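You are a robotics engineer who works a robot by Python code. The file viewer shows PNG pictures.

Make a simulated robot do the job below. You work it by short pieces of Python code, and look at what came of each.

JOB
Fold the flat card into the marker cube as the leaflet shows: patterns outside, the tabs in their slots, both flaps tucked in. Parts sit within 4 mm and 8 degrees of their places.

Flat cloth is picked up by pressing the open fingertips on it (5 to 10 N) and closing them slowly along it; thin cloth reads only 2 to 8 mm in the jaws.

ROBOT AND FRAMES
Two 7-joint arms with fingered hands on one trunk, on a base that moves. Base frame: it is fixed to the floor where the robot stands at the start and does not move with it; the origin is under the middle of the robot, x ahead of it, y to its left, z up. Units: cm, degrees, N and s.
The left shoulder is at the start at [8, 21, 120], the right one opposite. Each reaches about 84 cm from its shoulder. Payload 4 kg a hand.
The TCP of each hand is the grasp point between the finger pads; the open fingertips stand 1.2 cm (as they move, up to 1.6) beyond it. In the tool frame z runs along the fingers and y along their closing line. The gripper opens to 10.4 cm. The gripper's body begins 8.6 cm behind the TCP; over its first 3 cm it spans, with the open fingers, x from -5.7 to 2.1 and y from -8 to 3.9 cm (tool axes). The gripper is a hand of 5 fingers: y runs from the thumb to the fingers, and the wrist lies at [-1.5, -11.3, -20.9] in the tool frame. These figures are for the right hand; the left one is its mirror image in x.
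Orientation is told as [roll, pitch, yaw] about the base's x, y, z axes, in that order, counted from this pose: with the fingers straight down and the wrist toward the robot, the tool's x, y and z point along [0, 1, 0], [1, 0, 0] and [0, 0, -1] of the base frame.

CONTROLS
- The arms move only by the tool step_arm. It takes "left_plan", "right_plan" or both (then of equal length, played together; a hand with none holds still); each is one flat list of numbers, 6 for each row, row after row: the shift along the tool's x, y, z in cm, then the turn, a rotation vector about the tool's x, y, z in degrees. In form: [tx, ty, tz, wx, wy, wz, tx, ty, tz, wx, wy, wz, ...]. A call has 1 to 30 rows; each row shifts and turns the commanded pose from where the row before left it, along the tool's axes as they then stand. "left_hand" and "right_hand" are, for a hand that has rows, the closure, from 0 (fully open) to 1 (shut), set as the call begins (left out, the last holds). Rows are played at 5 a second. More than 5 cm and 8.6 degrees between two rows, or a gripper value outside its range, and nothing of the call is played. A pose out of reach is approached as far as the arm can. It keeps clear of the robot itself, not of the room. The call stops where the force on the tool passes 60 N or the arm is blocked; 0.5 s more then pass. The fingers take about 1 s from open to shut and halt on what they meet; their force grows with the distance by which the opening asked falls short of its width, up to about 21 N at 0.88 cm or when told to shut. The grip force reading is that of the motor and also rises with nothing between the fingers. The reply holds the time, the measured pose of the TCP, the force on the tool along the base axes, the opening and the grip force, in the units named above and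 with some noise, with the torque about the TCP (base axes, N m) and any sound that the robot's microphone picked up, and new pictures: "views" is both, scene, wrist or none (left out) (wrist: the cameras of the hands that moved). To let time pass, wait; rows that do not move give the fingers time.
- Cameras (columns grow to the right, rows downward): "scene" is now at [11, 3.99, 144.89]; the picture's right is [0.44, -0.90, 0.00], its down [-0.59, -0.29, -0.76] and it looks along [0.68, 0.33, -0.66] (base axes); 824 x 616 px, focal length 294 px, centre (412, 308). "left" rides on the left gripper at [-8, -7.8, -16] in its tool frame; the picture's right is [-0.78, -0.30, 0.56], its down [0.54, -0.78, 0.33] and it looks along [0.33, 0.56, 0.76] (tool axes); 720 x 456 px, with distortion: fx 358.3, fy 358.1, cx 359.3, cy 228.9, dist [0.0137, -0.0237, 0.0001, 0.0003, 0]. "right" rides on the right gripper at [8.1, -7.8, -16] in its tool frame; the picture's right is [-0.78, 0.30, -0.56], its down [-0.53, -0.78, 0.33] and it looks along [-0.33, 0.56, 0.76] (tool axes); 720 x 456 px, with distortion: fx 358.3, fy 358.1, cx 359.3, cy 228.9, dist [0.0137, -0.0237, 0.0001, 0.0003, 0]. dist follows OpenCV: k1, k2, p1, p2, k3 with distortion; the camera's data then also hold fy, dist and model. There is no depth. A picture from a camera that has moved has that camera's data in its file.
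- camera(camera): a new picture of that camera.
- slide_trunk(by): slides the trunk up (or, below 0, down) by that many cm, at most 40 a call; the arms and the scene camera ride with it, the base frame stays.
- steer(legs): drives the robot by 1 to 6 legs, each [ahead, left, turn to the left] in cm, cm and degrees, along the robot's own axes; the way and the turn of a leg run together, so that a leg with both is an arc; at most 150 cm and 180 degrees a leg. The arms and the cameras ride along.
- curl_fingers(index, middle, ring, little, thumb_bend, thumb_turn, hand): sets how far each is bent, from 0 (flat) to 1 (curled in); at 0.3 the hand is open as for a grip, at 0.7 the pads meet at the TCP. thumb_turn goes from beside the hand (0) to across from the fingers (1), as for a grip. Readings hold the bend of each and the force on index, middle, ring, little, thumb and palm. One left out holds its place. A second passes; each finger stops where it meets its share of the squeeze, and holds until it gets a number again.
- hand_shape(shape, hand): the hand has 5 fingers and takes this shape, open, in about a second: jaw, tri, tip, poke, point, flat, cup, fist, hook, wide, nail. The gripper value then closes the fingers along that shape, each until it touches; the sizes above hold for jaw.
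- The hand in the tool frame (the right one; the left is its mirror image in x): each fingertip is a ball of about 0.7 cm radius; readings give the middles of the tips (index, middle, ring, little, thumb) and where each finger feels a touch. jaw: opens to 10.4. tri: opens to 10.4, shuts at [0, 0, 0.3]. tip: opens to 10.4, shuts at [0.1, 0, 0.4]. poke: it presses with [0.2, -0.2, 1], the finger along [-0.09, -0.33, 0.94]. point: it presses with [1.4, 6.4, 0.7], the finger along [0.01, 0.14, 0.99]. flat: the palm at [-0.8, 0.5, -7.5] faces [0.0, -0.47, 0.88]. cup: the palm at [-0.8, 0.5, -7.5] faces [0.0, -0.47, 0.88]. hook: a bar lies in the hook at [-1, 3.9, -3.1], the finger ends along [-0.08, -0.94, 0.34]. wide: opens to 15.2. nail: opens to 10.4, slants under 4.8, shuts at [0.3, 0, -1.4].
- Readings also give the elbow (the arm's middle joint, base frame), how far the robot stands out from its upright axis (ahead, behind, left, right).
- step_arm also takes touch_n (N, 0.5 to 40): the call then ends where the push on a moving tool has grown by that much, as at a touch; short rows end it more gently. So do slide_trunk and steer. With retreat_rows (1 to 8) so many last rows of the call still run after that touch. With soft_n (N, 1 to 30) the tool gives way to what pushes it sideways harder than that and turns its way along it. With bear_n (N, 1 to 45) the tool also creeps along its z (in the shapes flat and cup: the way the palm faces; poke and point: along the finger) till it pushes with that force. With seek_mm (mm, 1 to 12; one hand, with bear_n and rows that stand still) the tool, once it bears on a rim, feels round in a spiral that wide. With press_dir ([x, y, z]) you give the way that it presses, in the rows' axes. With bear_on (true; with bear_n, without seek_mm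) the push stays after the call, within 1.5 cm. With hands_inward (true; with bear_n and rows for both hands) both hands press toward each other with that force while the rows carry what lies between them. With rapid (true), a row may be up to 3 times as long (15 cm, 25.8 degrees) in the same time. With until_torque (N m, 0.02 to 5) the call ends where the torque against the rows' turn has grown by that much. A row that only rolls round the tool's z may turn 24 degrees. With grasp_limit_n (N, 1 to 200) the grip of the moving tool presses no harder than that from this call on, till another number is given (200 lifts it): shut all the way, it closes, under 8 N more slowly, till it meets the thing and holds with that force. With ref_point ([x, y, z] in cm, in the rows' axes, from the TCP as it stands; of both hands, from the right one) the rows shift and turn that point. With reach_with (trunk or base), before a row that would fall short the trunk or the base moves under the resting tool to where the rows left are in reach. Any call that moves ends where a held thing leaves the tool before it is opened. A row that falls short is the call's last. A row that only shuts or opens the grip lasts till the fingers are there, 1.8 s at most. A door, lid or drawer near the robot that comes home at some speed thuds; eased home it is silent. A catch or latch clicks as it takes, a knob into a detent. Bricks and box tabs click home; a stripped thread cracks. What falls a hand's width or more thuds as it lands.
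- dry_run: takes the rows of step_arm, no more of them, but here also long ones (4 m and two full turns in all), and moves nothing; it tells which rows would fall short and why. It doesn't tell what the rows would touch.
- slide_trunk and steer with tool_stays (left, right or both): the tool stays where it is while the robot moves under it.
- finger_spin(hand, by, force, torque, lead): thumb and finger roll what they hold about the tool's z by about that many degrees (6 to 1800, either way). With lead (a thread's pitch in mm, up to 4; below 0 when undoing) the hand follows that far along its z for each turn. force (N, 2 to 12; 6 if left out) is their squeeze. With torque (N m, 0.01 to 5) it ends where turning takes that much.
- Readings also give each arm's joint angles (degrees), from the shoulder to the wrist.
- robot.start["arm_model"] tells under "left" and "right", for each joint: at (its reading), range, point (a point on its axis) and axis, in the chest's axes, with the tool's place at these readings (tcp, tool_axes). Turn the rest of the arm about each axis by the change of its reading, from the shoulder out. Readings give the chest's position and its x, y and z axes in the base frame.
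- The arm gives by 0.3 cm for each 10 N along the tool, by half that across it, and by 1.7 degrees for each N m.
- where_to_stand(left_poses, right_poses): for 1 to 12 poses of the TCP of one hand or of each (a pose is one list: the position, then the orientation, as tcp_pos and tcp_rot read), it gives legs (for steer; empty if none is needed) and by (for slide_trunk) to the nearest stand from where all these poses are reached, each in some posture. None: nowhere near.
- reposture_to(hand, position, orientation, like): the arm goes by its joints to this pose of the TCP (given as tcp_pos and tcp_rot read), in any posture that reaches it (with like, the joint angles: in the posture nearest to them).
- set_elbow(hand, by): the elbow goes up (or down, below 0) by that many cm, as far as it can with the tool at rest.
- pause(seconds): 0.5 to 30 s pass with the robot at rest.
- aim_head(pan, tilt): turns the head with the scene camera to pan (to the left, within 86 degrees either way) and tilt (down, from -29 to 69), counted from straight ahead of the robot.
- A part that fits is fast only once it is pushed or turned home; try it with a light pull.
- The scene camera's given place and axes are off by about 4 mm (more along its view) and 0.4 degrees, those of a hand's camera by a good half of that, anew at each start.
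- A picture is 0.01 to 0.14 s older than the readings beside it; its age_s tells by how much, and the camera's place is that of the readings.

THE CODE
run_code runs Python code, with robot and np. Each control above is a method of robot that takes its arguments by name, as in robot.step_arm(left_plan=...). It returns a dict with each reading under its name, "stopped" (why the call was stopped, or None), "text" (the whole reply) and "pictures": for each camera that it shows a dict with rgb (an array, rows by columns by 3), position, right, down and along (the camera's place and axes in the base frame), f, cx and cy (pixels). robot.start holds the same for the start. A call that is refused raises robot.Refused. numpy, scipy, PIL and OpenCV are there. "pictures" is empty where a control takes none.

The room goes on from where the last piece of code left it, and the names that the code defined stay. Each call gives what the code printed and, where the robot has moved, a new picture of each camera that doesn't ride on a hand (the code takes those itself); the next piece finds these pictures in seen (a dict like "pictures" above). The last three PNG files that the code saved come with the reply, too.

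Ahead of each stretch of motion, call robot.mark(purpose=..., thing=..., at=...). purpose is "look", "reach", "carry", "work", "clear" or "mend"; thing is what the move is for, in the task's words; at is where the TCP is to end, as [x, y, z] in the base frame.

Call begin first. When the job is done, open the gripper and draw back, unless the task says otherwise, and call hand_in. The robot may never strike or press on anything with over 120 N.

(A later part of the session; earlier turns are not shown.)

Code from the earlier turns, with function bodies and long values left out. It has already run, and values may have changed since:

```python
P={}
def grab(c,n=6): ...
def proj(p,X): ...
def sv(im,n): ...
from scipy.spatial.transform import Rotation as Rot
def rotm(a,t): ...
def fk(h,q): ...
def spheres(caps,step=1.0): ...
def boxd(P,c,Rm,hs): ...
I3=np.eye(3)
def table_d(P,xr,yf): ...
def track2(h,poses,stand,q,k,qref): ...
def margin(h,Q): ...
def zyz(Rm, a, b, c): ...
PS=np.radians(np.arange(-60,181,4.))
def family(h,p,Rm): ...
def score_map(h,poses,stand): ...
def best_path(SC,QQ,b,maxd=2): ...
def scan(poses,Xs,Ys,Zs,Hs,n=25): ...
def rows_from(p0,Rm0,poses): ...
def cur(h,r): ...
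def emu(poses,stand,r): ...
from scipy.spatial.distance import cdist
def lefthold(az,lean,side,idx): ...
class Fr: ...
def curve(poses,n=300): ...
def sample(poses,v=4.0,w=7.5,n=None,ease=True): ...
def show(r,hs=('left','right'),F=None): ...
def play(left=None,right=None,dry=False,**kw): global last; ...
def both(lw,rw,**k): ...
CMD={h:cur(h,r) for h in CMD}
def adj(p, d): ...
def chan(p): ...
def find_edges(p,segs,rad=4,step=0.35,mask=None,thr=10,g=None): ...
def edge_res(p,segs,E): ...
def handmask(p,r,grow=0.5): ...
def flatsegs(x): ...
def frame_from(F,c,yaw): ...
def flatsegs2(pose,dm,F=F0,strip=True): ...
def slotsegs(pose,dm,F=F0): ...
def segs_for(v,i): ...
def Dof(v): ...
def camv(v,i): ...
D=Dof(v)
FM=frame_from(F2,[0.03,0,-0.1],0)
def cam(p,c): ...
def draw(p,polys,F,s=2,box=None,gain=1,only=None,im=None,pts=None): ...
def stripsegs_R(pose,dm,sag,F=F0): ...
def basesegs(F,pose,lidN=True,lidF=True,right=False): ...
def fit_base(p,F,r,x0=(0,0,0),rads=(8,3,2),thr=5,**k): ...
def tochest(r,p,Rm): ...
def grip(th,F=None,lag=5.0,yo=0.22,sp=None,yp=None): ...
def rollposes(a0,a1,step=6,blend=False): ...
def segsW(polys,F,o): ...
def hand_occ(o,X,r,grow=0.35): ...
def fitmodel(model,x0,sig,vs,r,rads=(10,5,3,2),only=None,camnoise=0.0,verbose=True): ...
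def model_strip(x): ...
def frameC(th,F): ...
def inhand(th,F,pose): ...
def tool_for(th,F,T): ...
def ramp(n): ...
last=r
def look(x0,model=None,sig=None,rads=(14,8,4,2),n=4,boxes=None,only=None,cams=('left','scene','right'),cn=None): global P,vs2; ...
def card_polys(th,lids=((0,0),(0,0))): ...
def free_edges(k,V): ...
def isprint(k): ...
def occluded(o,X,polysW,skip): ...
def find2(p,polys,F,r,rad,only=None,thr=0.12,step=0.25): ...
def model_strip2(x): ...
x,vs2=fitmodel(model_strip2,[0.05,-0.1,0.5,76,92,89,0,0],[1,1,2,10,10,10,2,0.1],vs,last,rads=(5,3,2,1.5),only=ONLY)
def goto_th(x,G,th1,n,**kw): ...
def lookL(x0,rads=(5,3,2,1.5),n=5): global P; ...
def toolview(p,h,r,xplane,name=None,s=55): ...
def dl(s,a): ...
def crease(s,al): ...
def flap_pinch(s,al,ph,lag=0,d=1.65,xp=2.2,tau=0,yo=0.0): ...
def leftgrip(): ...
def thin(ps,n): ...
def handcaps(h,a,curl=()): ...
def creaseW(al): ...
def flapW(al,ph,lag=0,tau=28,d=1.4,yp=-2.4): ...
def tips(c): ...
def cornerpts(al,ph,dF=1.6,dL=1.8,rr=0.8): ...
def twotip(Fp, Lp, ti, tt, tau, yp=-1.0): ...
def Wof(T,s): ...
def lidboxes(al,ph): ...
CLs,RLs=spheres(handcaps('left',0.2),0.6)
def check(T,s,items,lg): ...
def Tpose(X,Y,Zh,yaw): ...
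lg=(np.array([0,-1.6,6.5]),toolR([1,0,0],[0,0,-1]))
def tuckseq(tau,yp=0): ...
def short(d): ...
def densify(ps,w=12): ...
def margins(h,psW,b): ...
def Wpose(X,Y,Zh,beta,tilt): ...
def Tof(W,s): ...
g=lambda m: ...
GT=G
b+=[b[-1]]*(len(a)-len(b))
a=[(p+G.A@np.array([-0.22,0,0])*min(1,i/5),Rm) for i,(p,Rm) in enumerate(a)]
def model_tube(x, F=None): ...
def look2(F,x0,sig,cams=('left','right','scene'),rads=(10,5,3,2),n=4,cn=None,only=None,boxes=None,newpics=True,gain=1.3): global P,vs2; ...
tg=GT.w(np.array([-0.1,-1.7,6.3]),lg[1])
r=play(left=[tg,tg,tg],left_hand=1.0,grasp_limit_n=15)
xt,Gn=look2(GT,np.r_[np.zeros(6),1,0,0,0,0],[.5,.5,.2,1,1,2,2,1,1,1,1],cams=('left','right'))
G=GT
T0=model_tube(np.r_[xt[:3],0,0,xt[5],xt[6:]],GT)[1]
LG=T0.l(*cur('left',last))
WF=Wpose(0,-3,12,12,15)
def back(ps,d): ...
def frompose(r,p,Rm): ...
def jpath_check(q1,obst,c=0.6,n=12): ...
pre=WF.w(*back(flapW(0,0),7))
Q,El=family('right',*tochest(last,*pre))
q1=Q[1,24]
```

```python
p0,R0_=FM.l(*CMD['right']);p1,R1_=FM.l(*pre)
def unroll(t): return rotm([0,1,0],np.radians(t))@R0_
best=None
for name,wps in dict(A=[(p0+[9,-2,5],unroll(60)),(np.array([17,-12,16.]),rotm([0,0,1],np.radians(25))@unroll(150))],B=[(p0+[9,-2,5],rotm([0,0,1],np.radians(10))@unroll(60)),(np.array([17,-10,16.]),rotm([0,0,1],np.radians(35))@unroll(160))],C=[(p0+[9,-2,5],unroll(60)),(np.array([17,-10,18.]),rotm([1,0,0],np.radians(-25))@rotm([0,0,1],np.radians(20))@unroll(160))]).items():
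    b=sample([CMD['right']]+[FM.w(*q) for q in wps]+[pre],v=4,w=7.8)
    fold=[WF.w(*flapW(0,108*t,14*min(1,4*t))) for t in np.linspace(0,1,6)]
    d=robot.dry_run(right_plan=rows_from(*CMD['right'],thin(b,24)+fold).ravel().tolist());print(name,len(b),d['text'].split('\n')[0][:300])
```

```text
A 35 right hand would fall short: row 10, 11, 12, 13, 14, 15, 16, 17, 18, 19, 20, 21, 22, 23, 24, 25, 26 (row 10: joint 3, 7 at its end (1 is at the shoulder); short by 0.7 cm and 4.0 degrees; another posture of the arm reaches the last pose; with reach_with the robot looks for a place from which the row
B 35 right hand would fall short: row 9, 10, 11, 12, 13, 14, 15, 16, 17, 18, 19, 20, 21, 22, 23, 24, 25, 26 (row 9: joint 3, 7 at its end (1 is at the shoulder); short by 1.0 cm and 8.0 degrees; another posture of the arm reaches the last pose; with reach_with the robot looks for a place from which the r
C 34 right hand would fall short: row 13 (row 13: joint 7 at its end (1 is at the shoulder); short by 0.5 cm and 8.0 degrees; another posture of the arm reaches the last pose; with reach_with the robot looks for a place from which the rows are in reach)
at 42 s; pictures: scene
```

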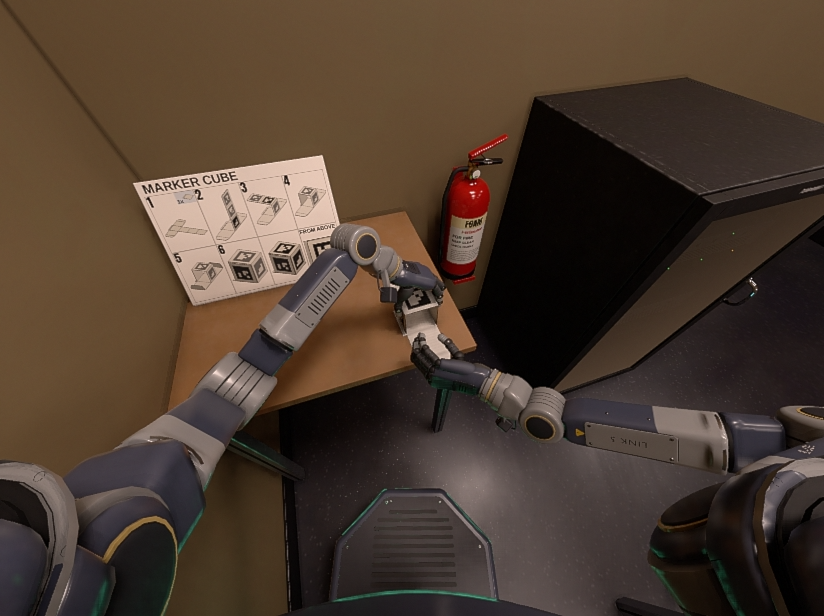

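```python
def jposes(h,q1,goal,n=9,bulge=np.zeros(3)):
    q0=np.array(last[h+'_joint angles']);ps=[]
    for t in np.linspace(0,1,n):
        tt_,Rm,_,_=fk(h,q0+(q1-q0)*t);ps.append(frompose(last,tt_,Rm))
    e0=CMD[h][0]-ps[0][0];e1=goal[0]-ps[-1][0]
    ps=[(p+e0*(1-t)+e1*t+FM.A@bulge*np.sin(np.pi*t**0.7),Rm) for (p,Rm),t in zip(ps,np.linspace(0,1,n))]
    return [CMD[h]]+ps[1:-1]+[goal]
b=sample(jposes('right',q1,pre,bulge=np.array([-1,-7,1.])),v=4,w=8.1);print(len(b))
d=robot.dry_run(right_plan=rows_from(*CMD['right'],thin(b,24)+fold).ravel().tolist());print(d['text'].split('\n')[0][:300])
LGc=T0.l(*CMD['left'])
def tubepath(Ts,LGc,**k): return sample([CMD['left']]+[T.w(*LGc) for T in Ts],**k)
TF=Tof(WF,1)
T1=Fr(T0.w([0,0,3.5]),T0.A);T2=Fr(T0.w([0,-1.5,9]),T0.A@rotm([0,0,1],np.radians(-25))@rotm([1,0,0],np.radians(4)))
a=tubepath([T1,T2,TF],LGc,v=1.6,w=5.5);print(len(a))
a=[CMD['left']]*(len(b)-len(a))+a
def tube_at(pose,LGx): 
    A=pose[1]@LGx[1].T;return Fr(pose[0]-A@LGx[0],A)
Cq,Rq_=spheres(handcaps('right',0.7),0.7)
for i in range(0,len(b),2):
    T=tube_at(a[i],LGc);Pw=Cq@b[i][1].T+b[i][0];WL=CLs@a[i][1].T+a[i][0]
    dc=min((boxd(T.l(Pw),np.array([0,0,4.]),I3,np.array([4.1,4.1,4.1]))-Rq_).min(),(boxd(T.l(Pw),np.zeros(3),I3,np.array([4,14.6,.1]))-Rq_).min())
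    print(i,FM.l(b[i][0]).round(),'card',dc.round(1),'left',(cdist(Pw,WL)-Rq_[:,None]-RLs[None]).min().round(1),'lid tips z',[FM.l(T.w([0,s*14.5,0]))[2].round(1) for s in (-1,1)])
play(left=a,dry=True)
```

```text
33
every row is in reach
19
0 [ -0. -13.  10.] card 7.5 left 8.0 lid tips z [np.float64(0.1), np.float64(0.1)]
2 [  3. -12.  12.] card 7.7 left 6.6 lid tips z [np.float64(0.1), np.float64(0.1)]
4 [  6. -12.  14.] card 8.3 left 6.0 lid tips z [np.float64(0.1), np.float64(0.1)]
6 [  9. -11.  15.] card 9.4 left 6.4 lid tips z [np.float64(0.1), np.float64(0.1)]
8 [ 12. -10.  16.] card 11.4 left 8.6 lid tips z [np.float64(0.1), np.float64(0.1)]
10 [ 16. -10.  16.] card 13.9 left 11.6 lid tips z [np.float64(0.1), np.float64(0.1)]
12 [ 19. -10.  16.] card 16.0 left 14.6 lid tips z [np.float64(0.1), np.float64(0.1)]
14 [ 21. -10.  15.] card 17.2 left 15.2 lid tips z [np.float64(0.9), np.float64(0.9)]
16 [ 23. -10.  14.] card 17.7 left 16.3 lid tips z [np.float64(4.0), np.float64(4.0)]
18 [ 24. -10.  13.] card 18.3 left 16.1 lid tips z [np.float64(6.6), np.float64(7.2)]
20 [ 25. -10.  12.] card 19.0 left 16.7 lid tips z [np.float64(7.8), np.float64(9.2)]
22 [ 24. -10.  11.] card 18.5 left 17.0 lid tips z [np.float64(8.2), np.float64(10.5)]
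24 [ 24. -10.  11.] card 16.7 left 16.8 lid tips z [np.float64(8.5), np.float64(11.8)]
26 [23. -9. 11.] card 13.7 left 16.1 lid tips z [np.float64(8.6), np.float64(13.0)]
28 [21. -9. 12.] card 10.1 left 15.5 lid tips z [np.float64(8.7), np.float64(14.2)]
30 [19. -8. 14.] card 6.5 left 14.7 lid tips z [np.float64(8.5), np.float64(15.3)]
32 [18. -8. 16.] card 4.6 left 14.3 lid tips z [np.float64(8.3), np.float64(15.8)]
dry 33 every row is in reach
left fingertips at the last pose, as now bent (base frame): [[61.3, 28.9, 99.2], [62.1, 27.4, 99.6], [62.9, 26.2, 100.4], [63.2, 25.1, 102.4], [69.7, 33.2, 99.4]]
at 42 s; pictures: scene
```

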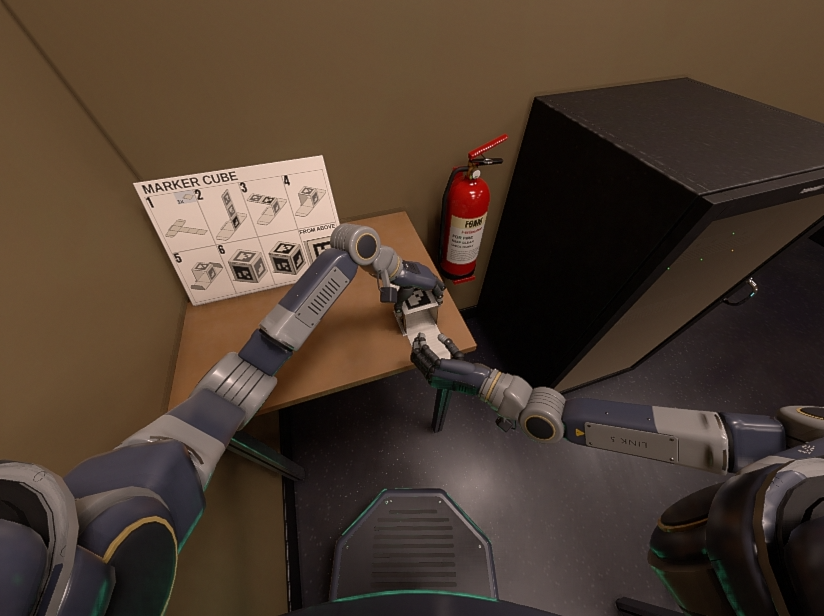

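```python
robot.mark(purpose="reach",thing="first flap",at=b[-1][0].round(1).tolist())
r=play(right=b[:13],right_hand=0.68);show(r);print(r['left_gripper_force'])
if r['stopped'] is None and r['left_gripper_force']>9:
    robot.mark(purpose="carry",thing="folded tube",at=a[-1][0].round(1).tolist())
    r=play(a[13:],b[13:]);show(r);print(r.get('left_touch'))
    Tn=tube_at(cur('left',r),LG)
    xt,Gn=look2(Tn,np.r_[np.zeros(6),1.2,0,0,0,0],[.3,.3,.3,2,2,2,2,4,3,4,3],cams=('left','right','scene'))
```

```text
t 45.2 stopped None []
  left tcp [ 0.13 -1.88  6.44] err [ 0.08 -0.07  0.1 ] [-0.1 -0.3 -0.3] F [ 0.4  0.1 -0.5] T [-0.03 -0.    0.03] gap 7.59 ff [7.8, 3.7, 2.6, 3.0, 16.9, 0.0] 
     q [12.9, 49.8, -48.9, 72.1, 58.1, -75.4, -35.1] elbow [-35. -16.  17.]
  right tcp [18.59 -9.81 16.04] err [ 0.03  0.03 -0.01] [-0.1  0.3  0.3] F [-0.2 -0.6  0.6] T [0.   0.   0.02] gap 3.16 ff [0.1, 0.0, 0.0, 0.0, 0.0, 0.0] 
     q [88.9, 45.7, -117.5, 118.8, -44.1, -39.7, 78.8] elbow [ 25. -60.  18.]
14.5
t 50.2 stopped None []
  left tcp [-3.17 -3.65 17.6 ] err [-0.03  0.1  -0.02] [ 0.  -0.2 -0.1] F [0.3 0.  1. ] T [-0.03 -0.    0.  ] gap 7.59 ff [7.9, 3.5, 1.6, 3.4, 16.2, 0.1] 
     q [8.9, 73.0, -51.3, 53.6, 93.3, -108.1, -108.1] elbow [-33. -10.  28.]
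  right tcp [17.84 -8.27 16.07] err [-0.03 -0.16  0.02] [-0.   0.2  0. ] F [-0.1 -0.1 -0.4] T [ 0.01 -0.01  0.  ] gap 3.13 ff [0.0, 0.0, 0.1, 0.0, 0.1, 0.0] 
     q [63.2, 37.5, -54.3, 99.6, 66.1, -82.5, 123.2] elbow [ 21. -51.  14.]
[[-0.62, 4.13, 0.39], [1.08, 4.08, 0.44], [2.85, 4.0, -0.05], [4.27, 3.91, -1.52], [0.0, -4.04, 0.3]]
fit [ 0.03 -0.21  0.05 -1.38 -0.01  1.52  1.12  0.93 -0.27  0.41  1.97] cam [-0.    0.    0.    0.08 -0.23  0.1   0.19 -0.06 -0.14] [(403, 0.29), (239, 0.14), (345, 0.16)]
at 50 s; pictures: scene, left.png, right.png, scene.png
```

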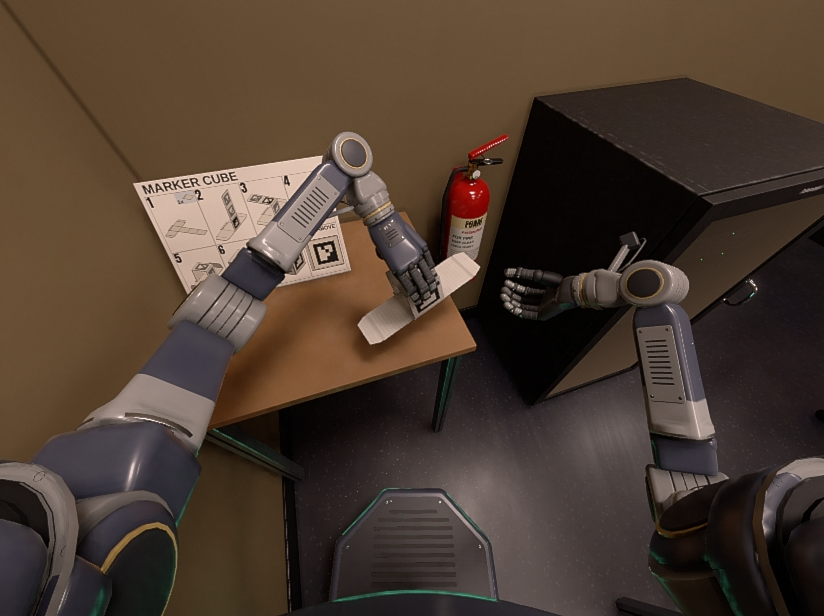

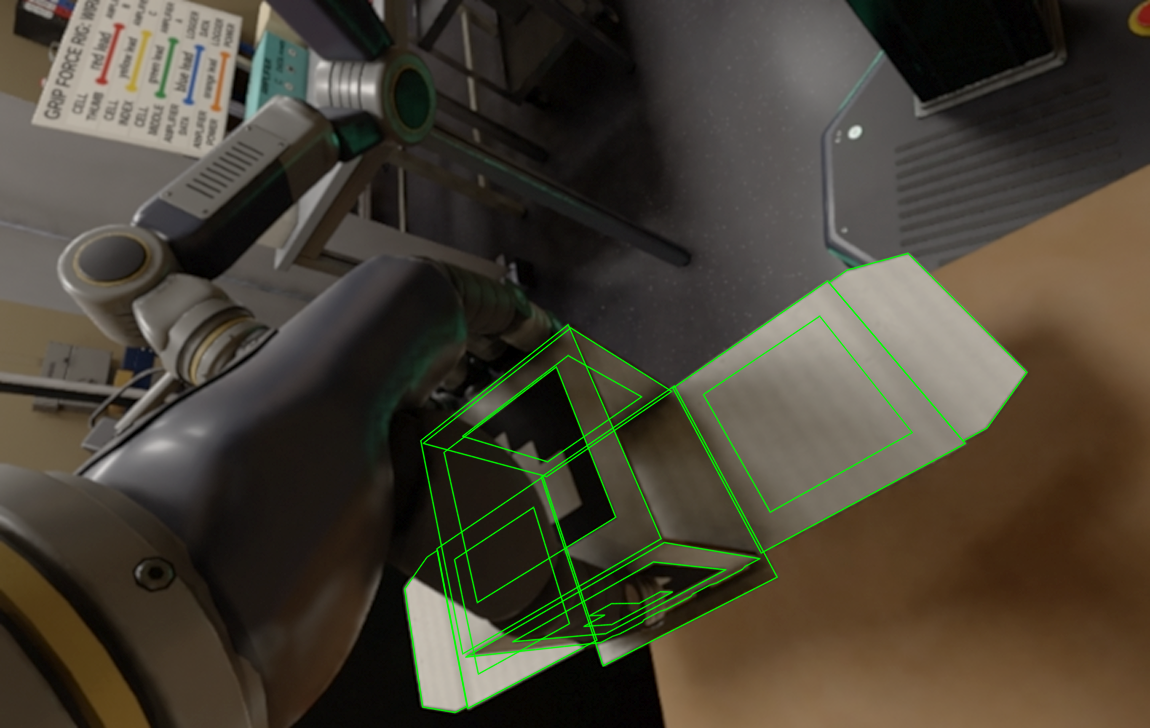

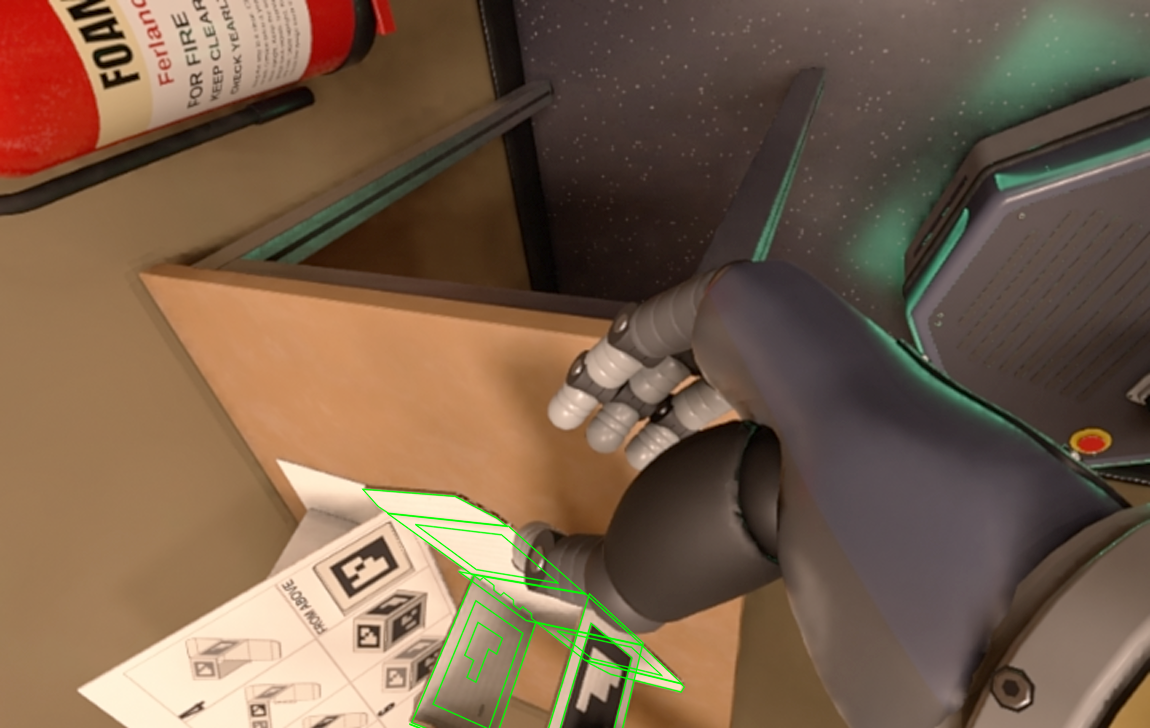

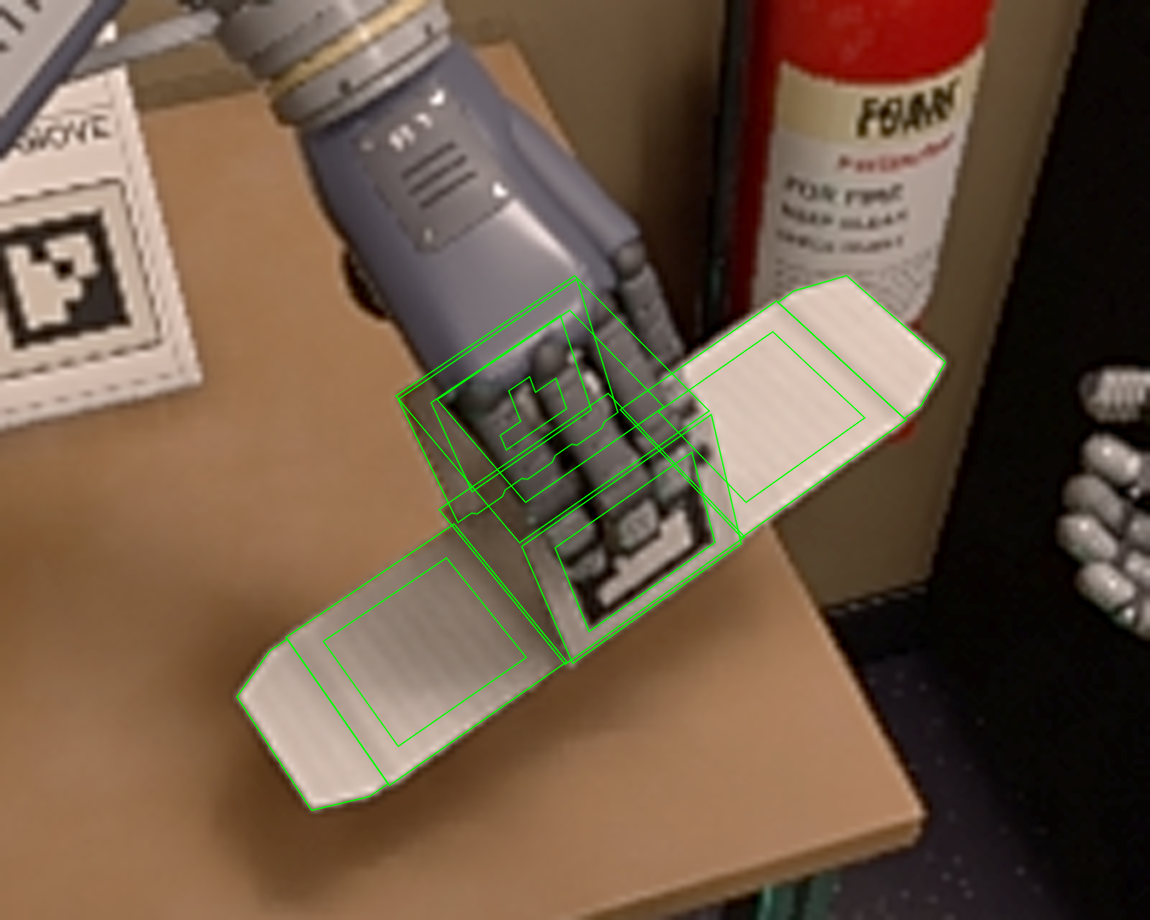

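```python
D['left']=D['left']+np.array([0.234,-0.162,-0.1,0,0,0])*0.9
SIG=[.3,.3,.3,2,2,2,1,4,3,4,3]
xt,Gn=look2(Tn,xt+np.r_[0,-0.27,np.zeros(9)],SIG,rads=(4,2,1.5),newpics=False)
LG=Gn.l(*cur('left',last));print(LG[0])
TR=Fr(Gn.O-(vs2[1]['position']-cam(P['right'],'right')['position'])*0.6,Gn.A)
W=Wof(TR,1)
tg=W.w(*flapW(xt[9],xt[10]))
ps=sample([CMD['right'],back(tg,3),tg],v=1.8,w=4)
robot.mark(purpose="reach",thing="first flap",at=tg[0].round(1).tolist())
r=play(right=ps);show(r,['right'])
xt,Gn=look2(Gn,np.r_[np.zeros(6),xt[6:]],SIG,rads=(6,3,2),boxes=dict(right=(200,180,560,456)))
pp,Rm=cur('right',r);print(Wof(Gn,1).l(np.array(r['right_fingertips'])@Rm.T+pp+(vs2[1]['position']-cam(P['right'],'right')['position'])))
```

```text
fit [ 0.03 -0.48  0.04 -1.41 -0.01  1.53  1.12  0.88 -0.26  0.49  1.78] cam [-0.   -0.    0.   -0.05 -0.02  0.03  0.06  0.16 -0.23] [(396, 0.29), (245, 0.14), (340, 0.15)]
[-0.11 -1.46  6.26]
t 51.9 stopped None []
  right tcp [12.68 -2.36 14.62] err [-0.24 -0.09 -0.27] [-0.1  0.3  0.3] F [-0.2 -0.   0.3] T [-0.01  0.   -0.01] gap 3.13 ff [0.0, 0.1, 0.0, 0.0, 0.0, 0.0] 
     q [50.4, 40.7, -56.3, 93.9, 61.4, -74.0, 129.0] elbow [ 22. -46.  14.]
fit [-0.   -0.01  0.01 -0.15  0.11 -0.    1.14  1.03 -0.74  0.31  1.69] cam [ 0.   -0.    0.   -0.12  0.03 -0.11  0.05  0.19 -0.22] [(399, 0.3), (245, 0.14), (326, 0.15)]
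[[13.35 -2.16 -2.88]
 [11.93 -2.88 -2.95]
 [10.64 -4.08 -2.92]
 [ 9.82 -5.88 -3.16]
 [12.71 -2.59  2.02]]
at 52 s; pictures: scene, left.png, right.png, scene.png
```

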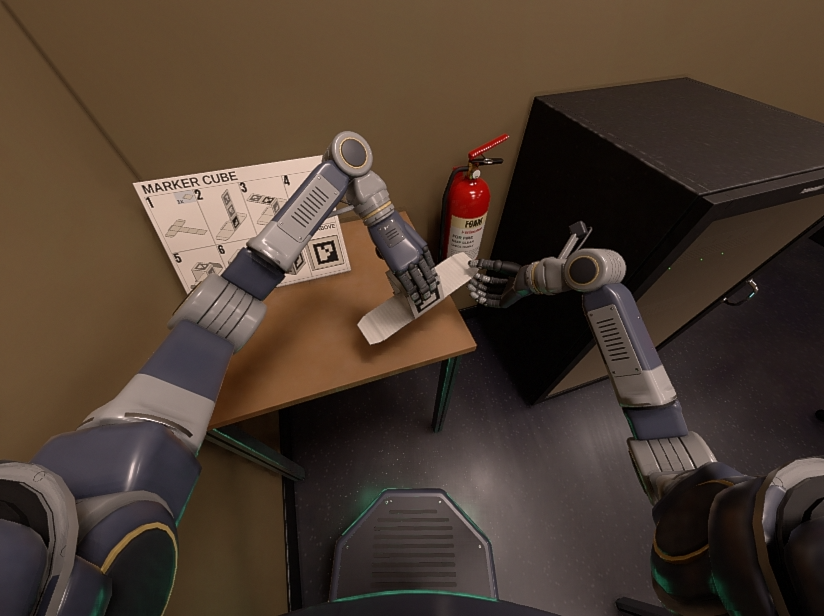

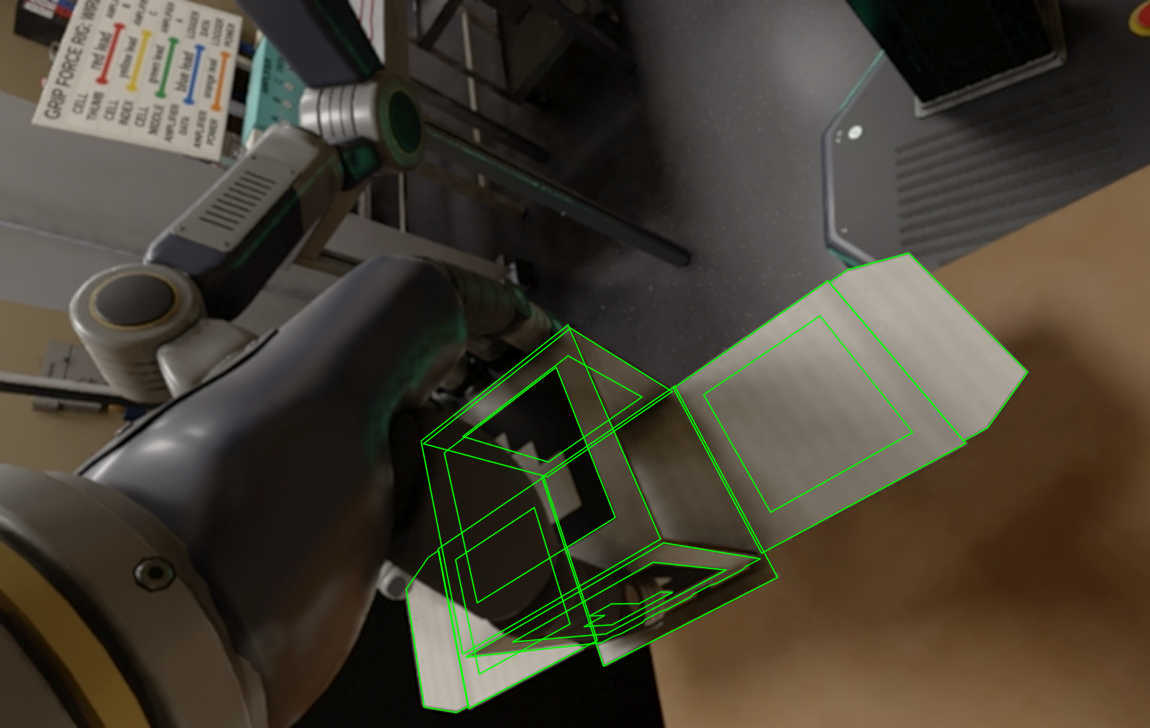

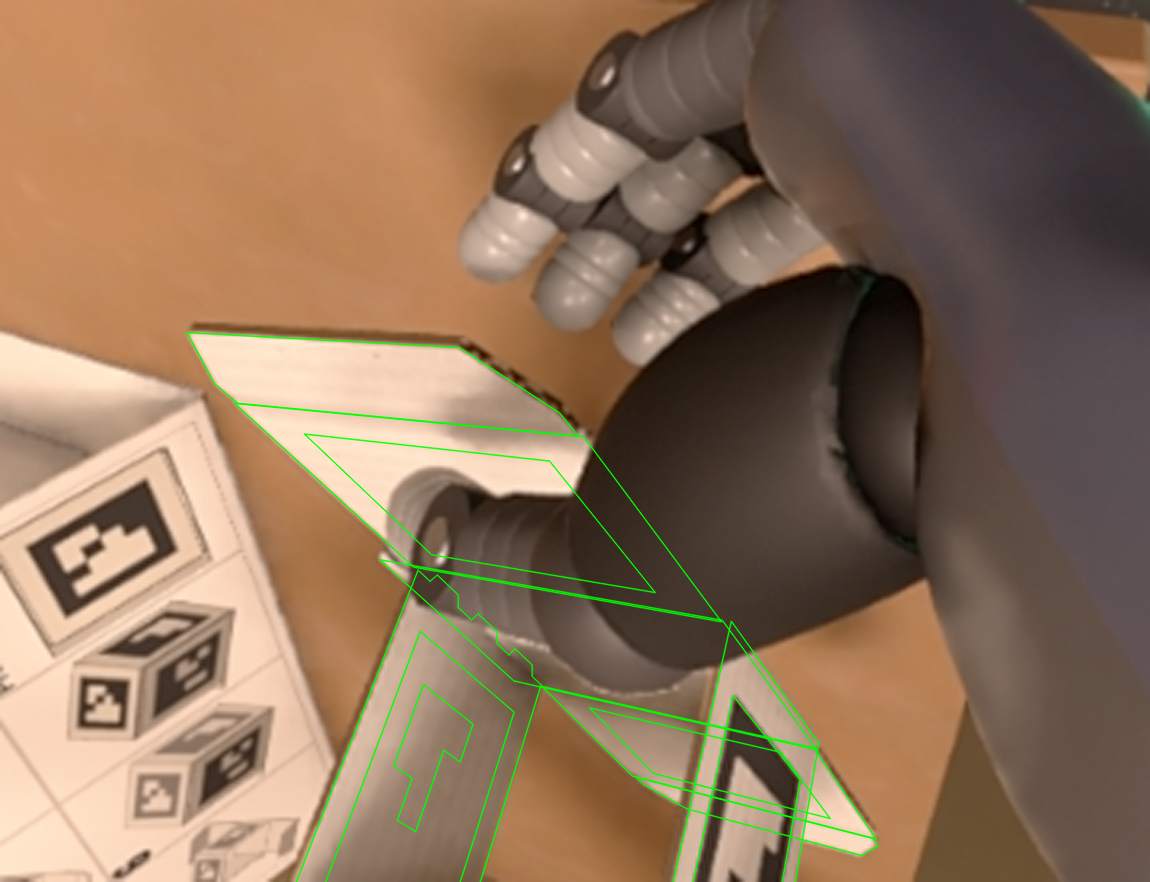

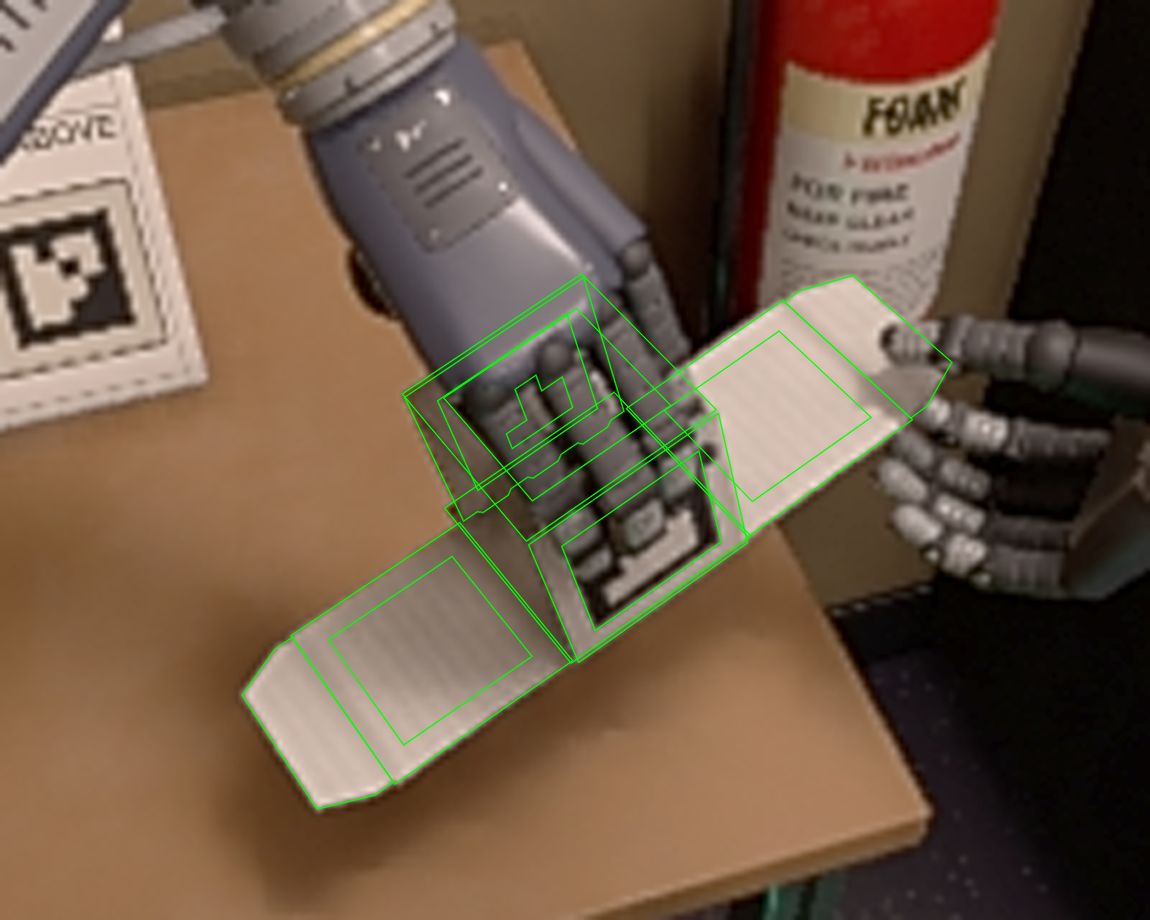

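```python
def camoff(): return vs2[1]['position']-cam(P['right'],'right')['position']
TR=Fr(Gn.O-camoff()*0.7,Gn.A);W=Wof(TR,1)
tg=W.w(*flapW(xt[9],xt[10],yp=-2.3))
bias=(CMD['right'][0]-cur('right',last)[0])*0.5
robot.mark(purpose="reach",thing="first flap",at=tg[0].round(1).tolist())
r=play(right=[(tg[0]+bias,tg[1])]*5,right_hand=1.0,grasp_limit_n=18);show(r)
def contacts(r,W,h='right'):
    pp,Rm=cur(h,r);return [None if c is None else W.l(pp+Rm@np.array(c)).round(2).tolist() for c in r.get(h+'_touch',[])]
print(contacts(r,W),r.get('right_touch'))
```

```text
t 53.3 stopped None []
  left tcp [-3.19 -3.64 17.6 ] err [-0.05  0.11 -0.02] [-0.1 -0.2 -0.1] F [-0.3 -0.1  0.1] T [ 0.    0.   -0.01] gap 7.65 ff [7.9, 3.4, 1.7, 4.3, 17.1, 0.1] 
     q [8.9, 73.0, -51.2, 53.7, 93.4, -108.2, -108.0] elbow [-33. -10.  28.]
  right tcp [12.81 -2.06 14.9 ] err [-0.23  0.01 -0.16] [-0.1 -0.3  0.3] F [ 0.8 -0.7 -0.4] T [ 0.06  0.   -0.03] gap 0.0 ff [1.2, 0.8, 0.6, 0.0, 2.3, 0.1] 
     q [50.0, 41.2, -56.0, 93.3, 61.7, -74.0, 128.9] elbow [ 22. -46.  15.]
[[13.57, -1.8, -0.17], [12.03, -2.65, -0.29], [10.77, -3.69, -0.23], None, [12.99, -2.17, -0.04]] [[0.62, -0.02, 0.43], [-1.14, 0.04, 0.42], [-2.74, -0.07, 0.1], None, [-0.06, -0.17, 0.38]]
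at 53 s; pictures: scene
```

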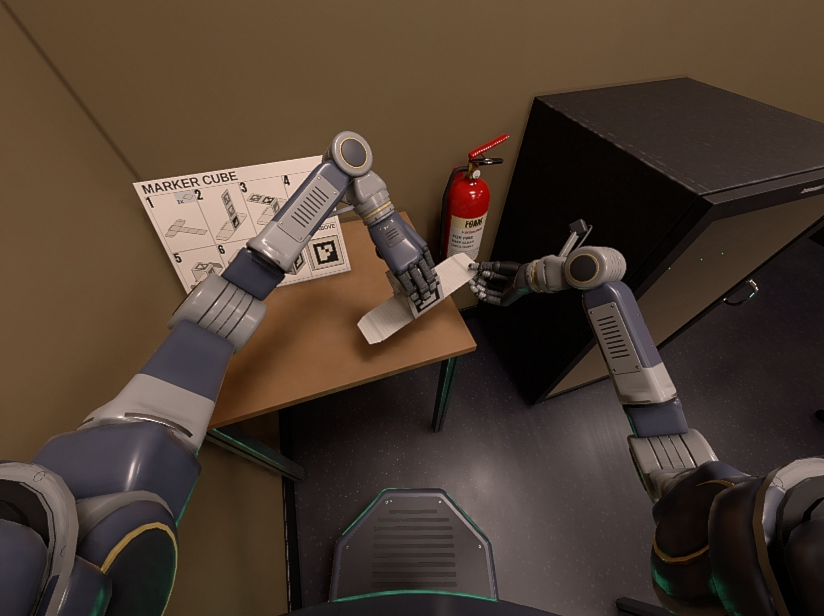

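```python
def measure(n=6):
    global last
    rs=[robot.camera(camera='right') for i in range(n)]
    if 'right_tcp_pos' not in rs[0]: return {h:cur(h,last) for h in ['left','right']}
    last=rs[-1]
    return {h:(np.mean([cur(h,q)[0] for q in rs],0),Rot.from_matrix(np.array([cur(h,q)[1] for q in rs])).mean().as_matrix()) for h in ['left','right']}
q=robot.camera(camera='right');print(list(q.keys())[:8],q.get('right_finger forces'))
m=measure();CMD['right']=m['right'];print(FM.l(m['right'][0]))
def foldposes(W,ph0,ph1,lag1,d,yp,n,al=0.0,lag0=0.0):
    out=[];p0,R0_=W.l(*CMD['right']);pn,Rn=flapW(al,ph0,lag0,d=d,yp=yp);e=p0-pn;eR=Rot.from_matrix(R0_@Rn.T).as_rotvec()
    for t in ramp(n):
        lag=lag0+(lag1-lag0)*min(1,4*t);p,Rm=flapW(al,ph0+(ph1-ph0)*t,lag,d=d,yp=yp);k=max(0,1-3*t)
        out.append(W.w(p+e*k,Rot.from_rotvec(eR*k).as_matrix()@Rm))
    print('start offset',e,np.degrees(eR));return out
ps=foldposes(W,1.5,103,13,1.25,-2.25,20)
print(np.abs(rows_from(*CMD['right'],ps)[:,3:]).max(),np.linalg.norm(rows_from(*CMD['right'],ps)[:,3:],axis=1).max())
play(right=ps,dry=True)
```

```text
['stopped', 'text', 'taken', 'pictures'] None
[12.81 -2.06 14.9 ]
start offset [0.05 0.04 0.06] [-0.06 -0.76  0.3 ]
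7.027427015715831 7.958895150624008
dry 20 every row is in reach
right fingertips at the last pose, as now bent (base frame): [[71.7, 17.7, 98.9], [71.5, 16.4, 97.8], [71.0, 15.2, 96.7], [69.7, 13.9, 96.1], [70.9, 18.1, 97.7]]
at 53 s; pictures: scene
```

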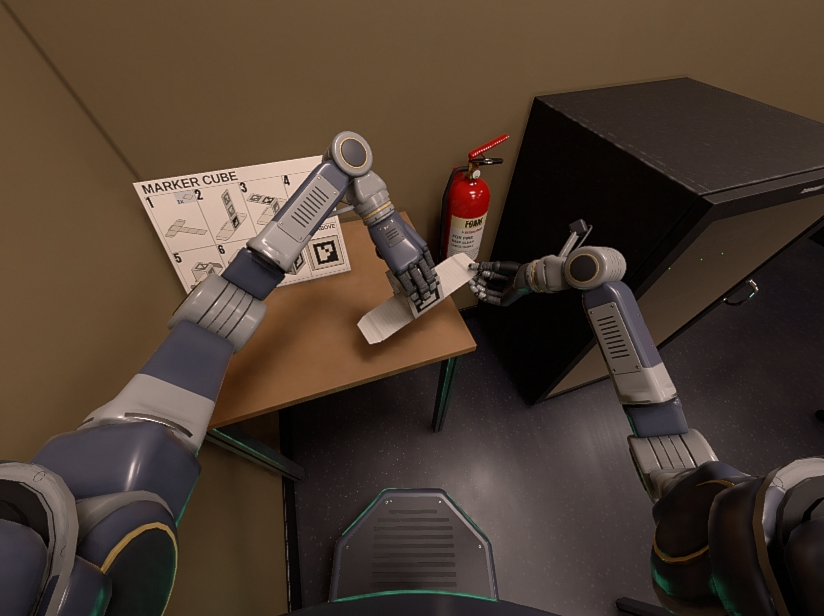

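```python
ps=foldposes(W,1.5,103,13,1.25,-2.25,22)
robot.mark(purpose="work",thing="first flap",at=ps[-1][0].round(1).tolist())
r=play(right=ps);show(r);print(contacts(r,W),r.get('right_touch'))
SIG2=[.3,.3,.3,2,2,2,1,4,3,8,15]
xt,Gn=look2(Gn,np.r_[np.zeros(6),xt[6:9],0,103],SIG2,rads=(12,6,3,2),boxes=dict(right=(150,120,560,456)))
```

```text
start offset [0.05 0.04 0.06] [-0.06 -0.76  0.3 ]
t 58.3 stopped None []
  left tcp [-3.15 -3.64 17.6 ] err [-0.01  0.1  -0.02] [-0.  -0.4 -0. ] F [ 1.8  0.4 -0.9] T [ 0.03 -0.09  0.03] gap 7.71 ff [8.4, 4.4, 1.7, 2.4, 15.8, 0.0] 
     q [8.9, 72.9, -51.2, 53.7, 93.3, -108.0, -108.1] elbow [-33. -10.  28.]
  right tcp [11.02 -2.76 16.23] err [ 0.02 -0.19  0.06] [ 0.   0.1 -0.1] F [-2.6  0.2  0.8] T [ 0.01  0.06 -0.06] gap 0.0 ff [13.9, 2.2, 0.0, 0.0, 18.1, 0.0] 
     q [51.5, 37.8, -107.1, 101.6, -60.5, -71.2, 136.2] elbow [ 23. -47.  15.]
[[11.66, -1.91, 2.27], [12.12, -2.97, 0.68], None, None, [11.7, -2.33, 1.58]] [[0.96, 0.29, 0.38], [-0.98, 0.01, 0.22], None, None, [0.2, 0.02, 0.31]]
fit [-0.01  0.16 -0.06  1.96 -0.68  0.04  0.46  0.29 -0.    1.66 98.53] cam [-0.    0.    0.    0.3  -0.21 -0.15 -0.03  0.16 -0.13] [(387, 0.29), (98, 0.31), (302, 0.17)]
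at 58 s; pictures: scene, left.png, right.png, scene.png
```

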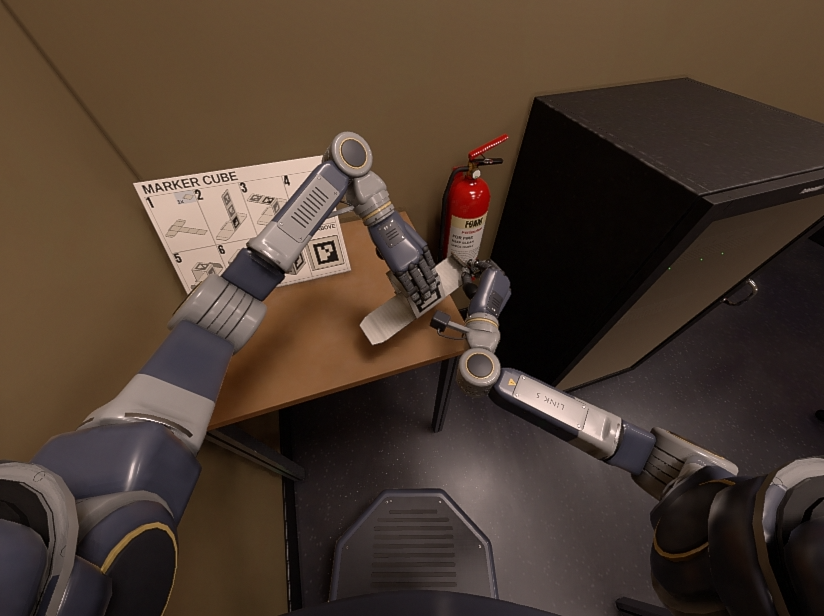

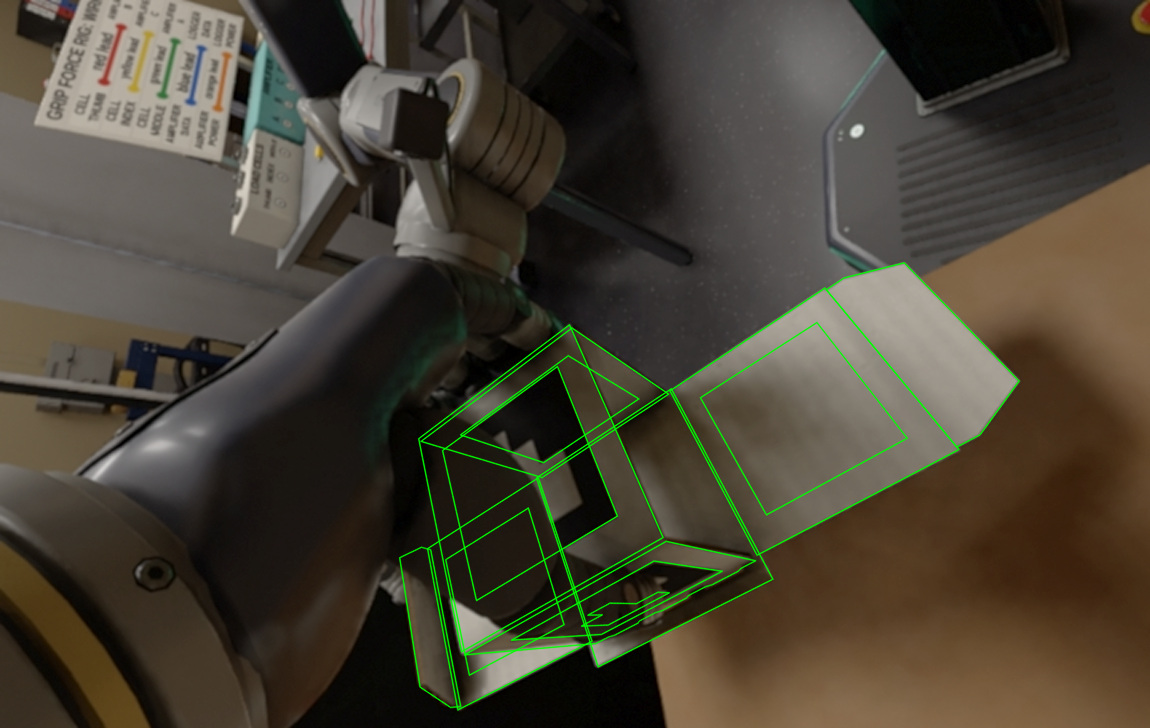

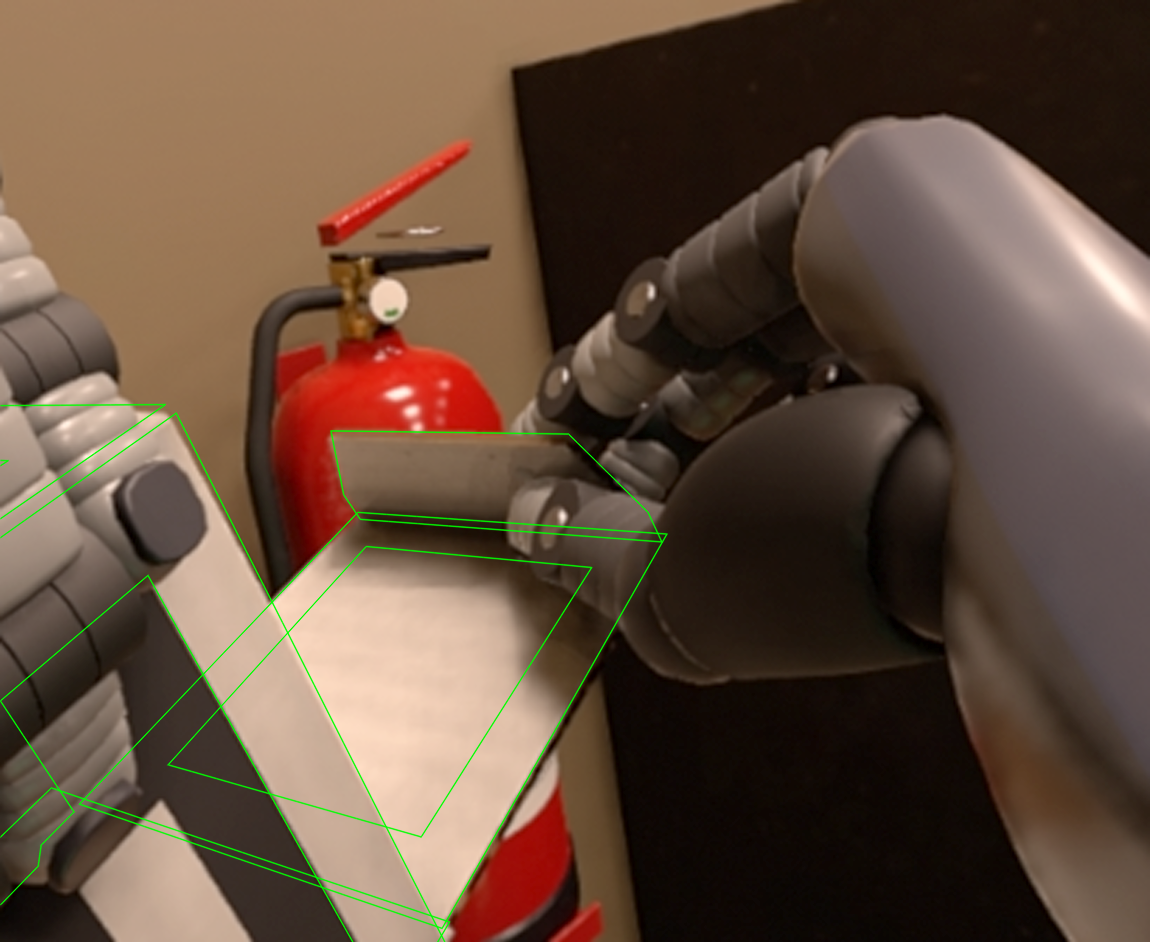

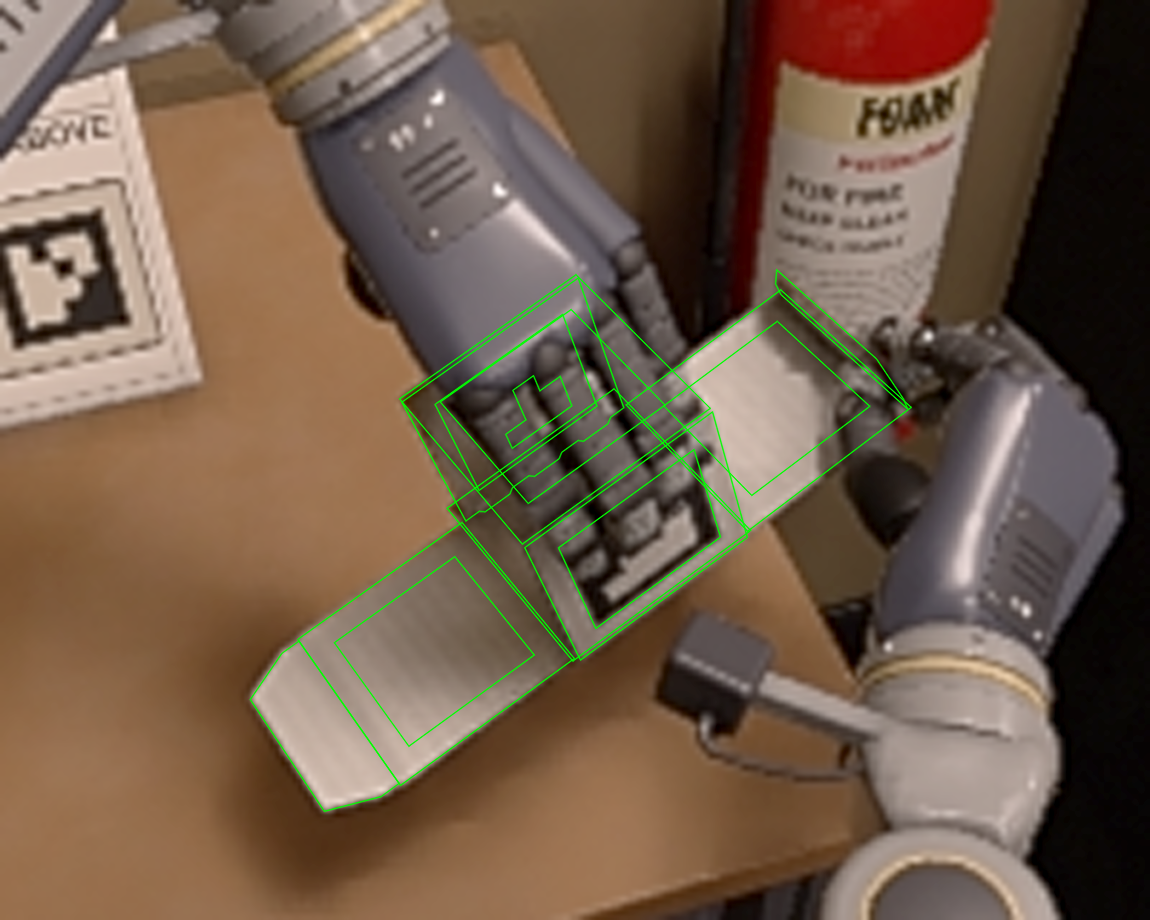

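```python
xF_fold=xt.copy()
p,Rm=CMD['right']
def release_rows(d=6.5):
    p,Rm=CMD['right'];up=W.A[:,2]
    return [(p+0.1*up,Rm),(p+0.25*up,Rm)]+sample([(p+0.25*up,Rm),(p+0.6*up-d*Rm[:,2],Rm)],v=1.8)
ps=release_rows()
robot.mark(purpose="clear",thing="first flap",at=ps[-1][0].round(1).tolist())
r=play(right=ps,right_hand=0.83);show(r)
xt,Gn=look2(Gn,np.r_[np.zeros(6),xt[6:9],0,88],SIG2,rads=(14,8,4,2),boxes=dict(right=(100,120,560,456)))
```

```text
t 61.0 stopped None []
  left tcp [-3.2  -3.64 17.59] err [-0.06  0.11 -0.03] [-0.1 -0.2 -0. ] F [0.2 0.7 0.6] T [-0.01 -0.03  0.  ] gap 7.72 ff [7.9, 3.6, 1.9, 3.3, 16.7, 0.1] 
     q [8.8, 73.0, -51.3, 53.5, 93.3, -108.1, -108.1] elbow [-33. -10.  28.]
  right tcp [10.56 -8.66 19.18] err [ 0.12 -0.01  0.08] [ 0.   0.1 -0.1] F [-0.3 -0.4 -0.4] T [-0.01  0.   -0.03] gap 1.87 ff [0.1, 0.0, 0.1, 0.0, 0.1, 0.1] 
     q [63.5, 40.0, -120.2, 115.9, -61.4, -77.1, 131.9] elbow [ 24. -51.  15.]
fit [ 0.14 -0.18 -0.05 -2.26  0.22  0.13  0.73  0.63  0.03  1.47 50.42] cam [ 0.   -0.    0.    0.   -0.05 -0.17 -0.04  0.06 -0.28] [(378, 0.31), (126, 0.21), (334, 0.18)]
at 61 s; pictures: scene, left.png, right.png, scene.png
```

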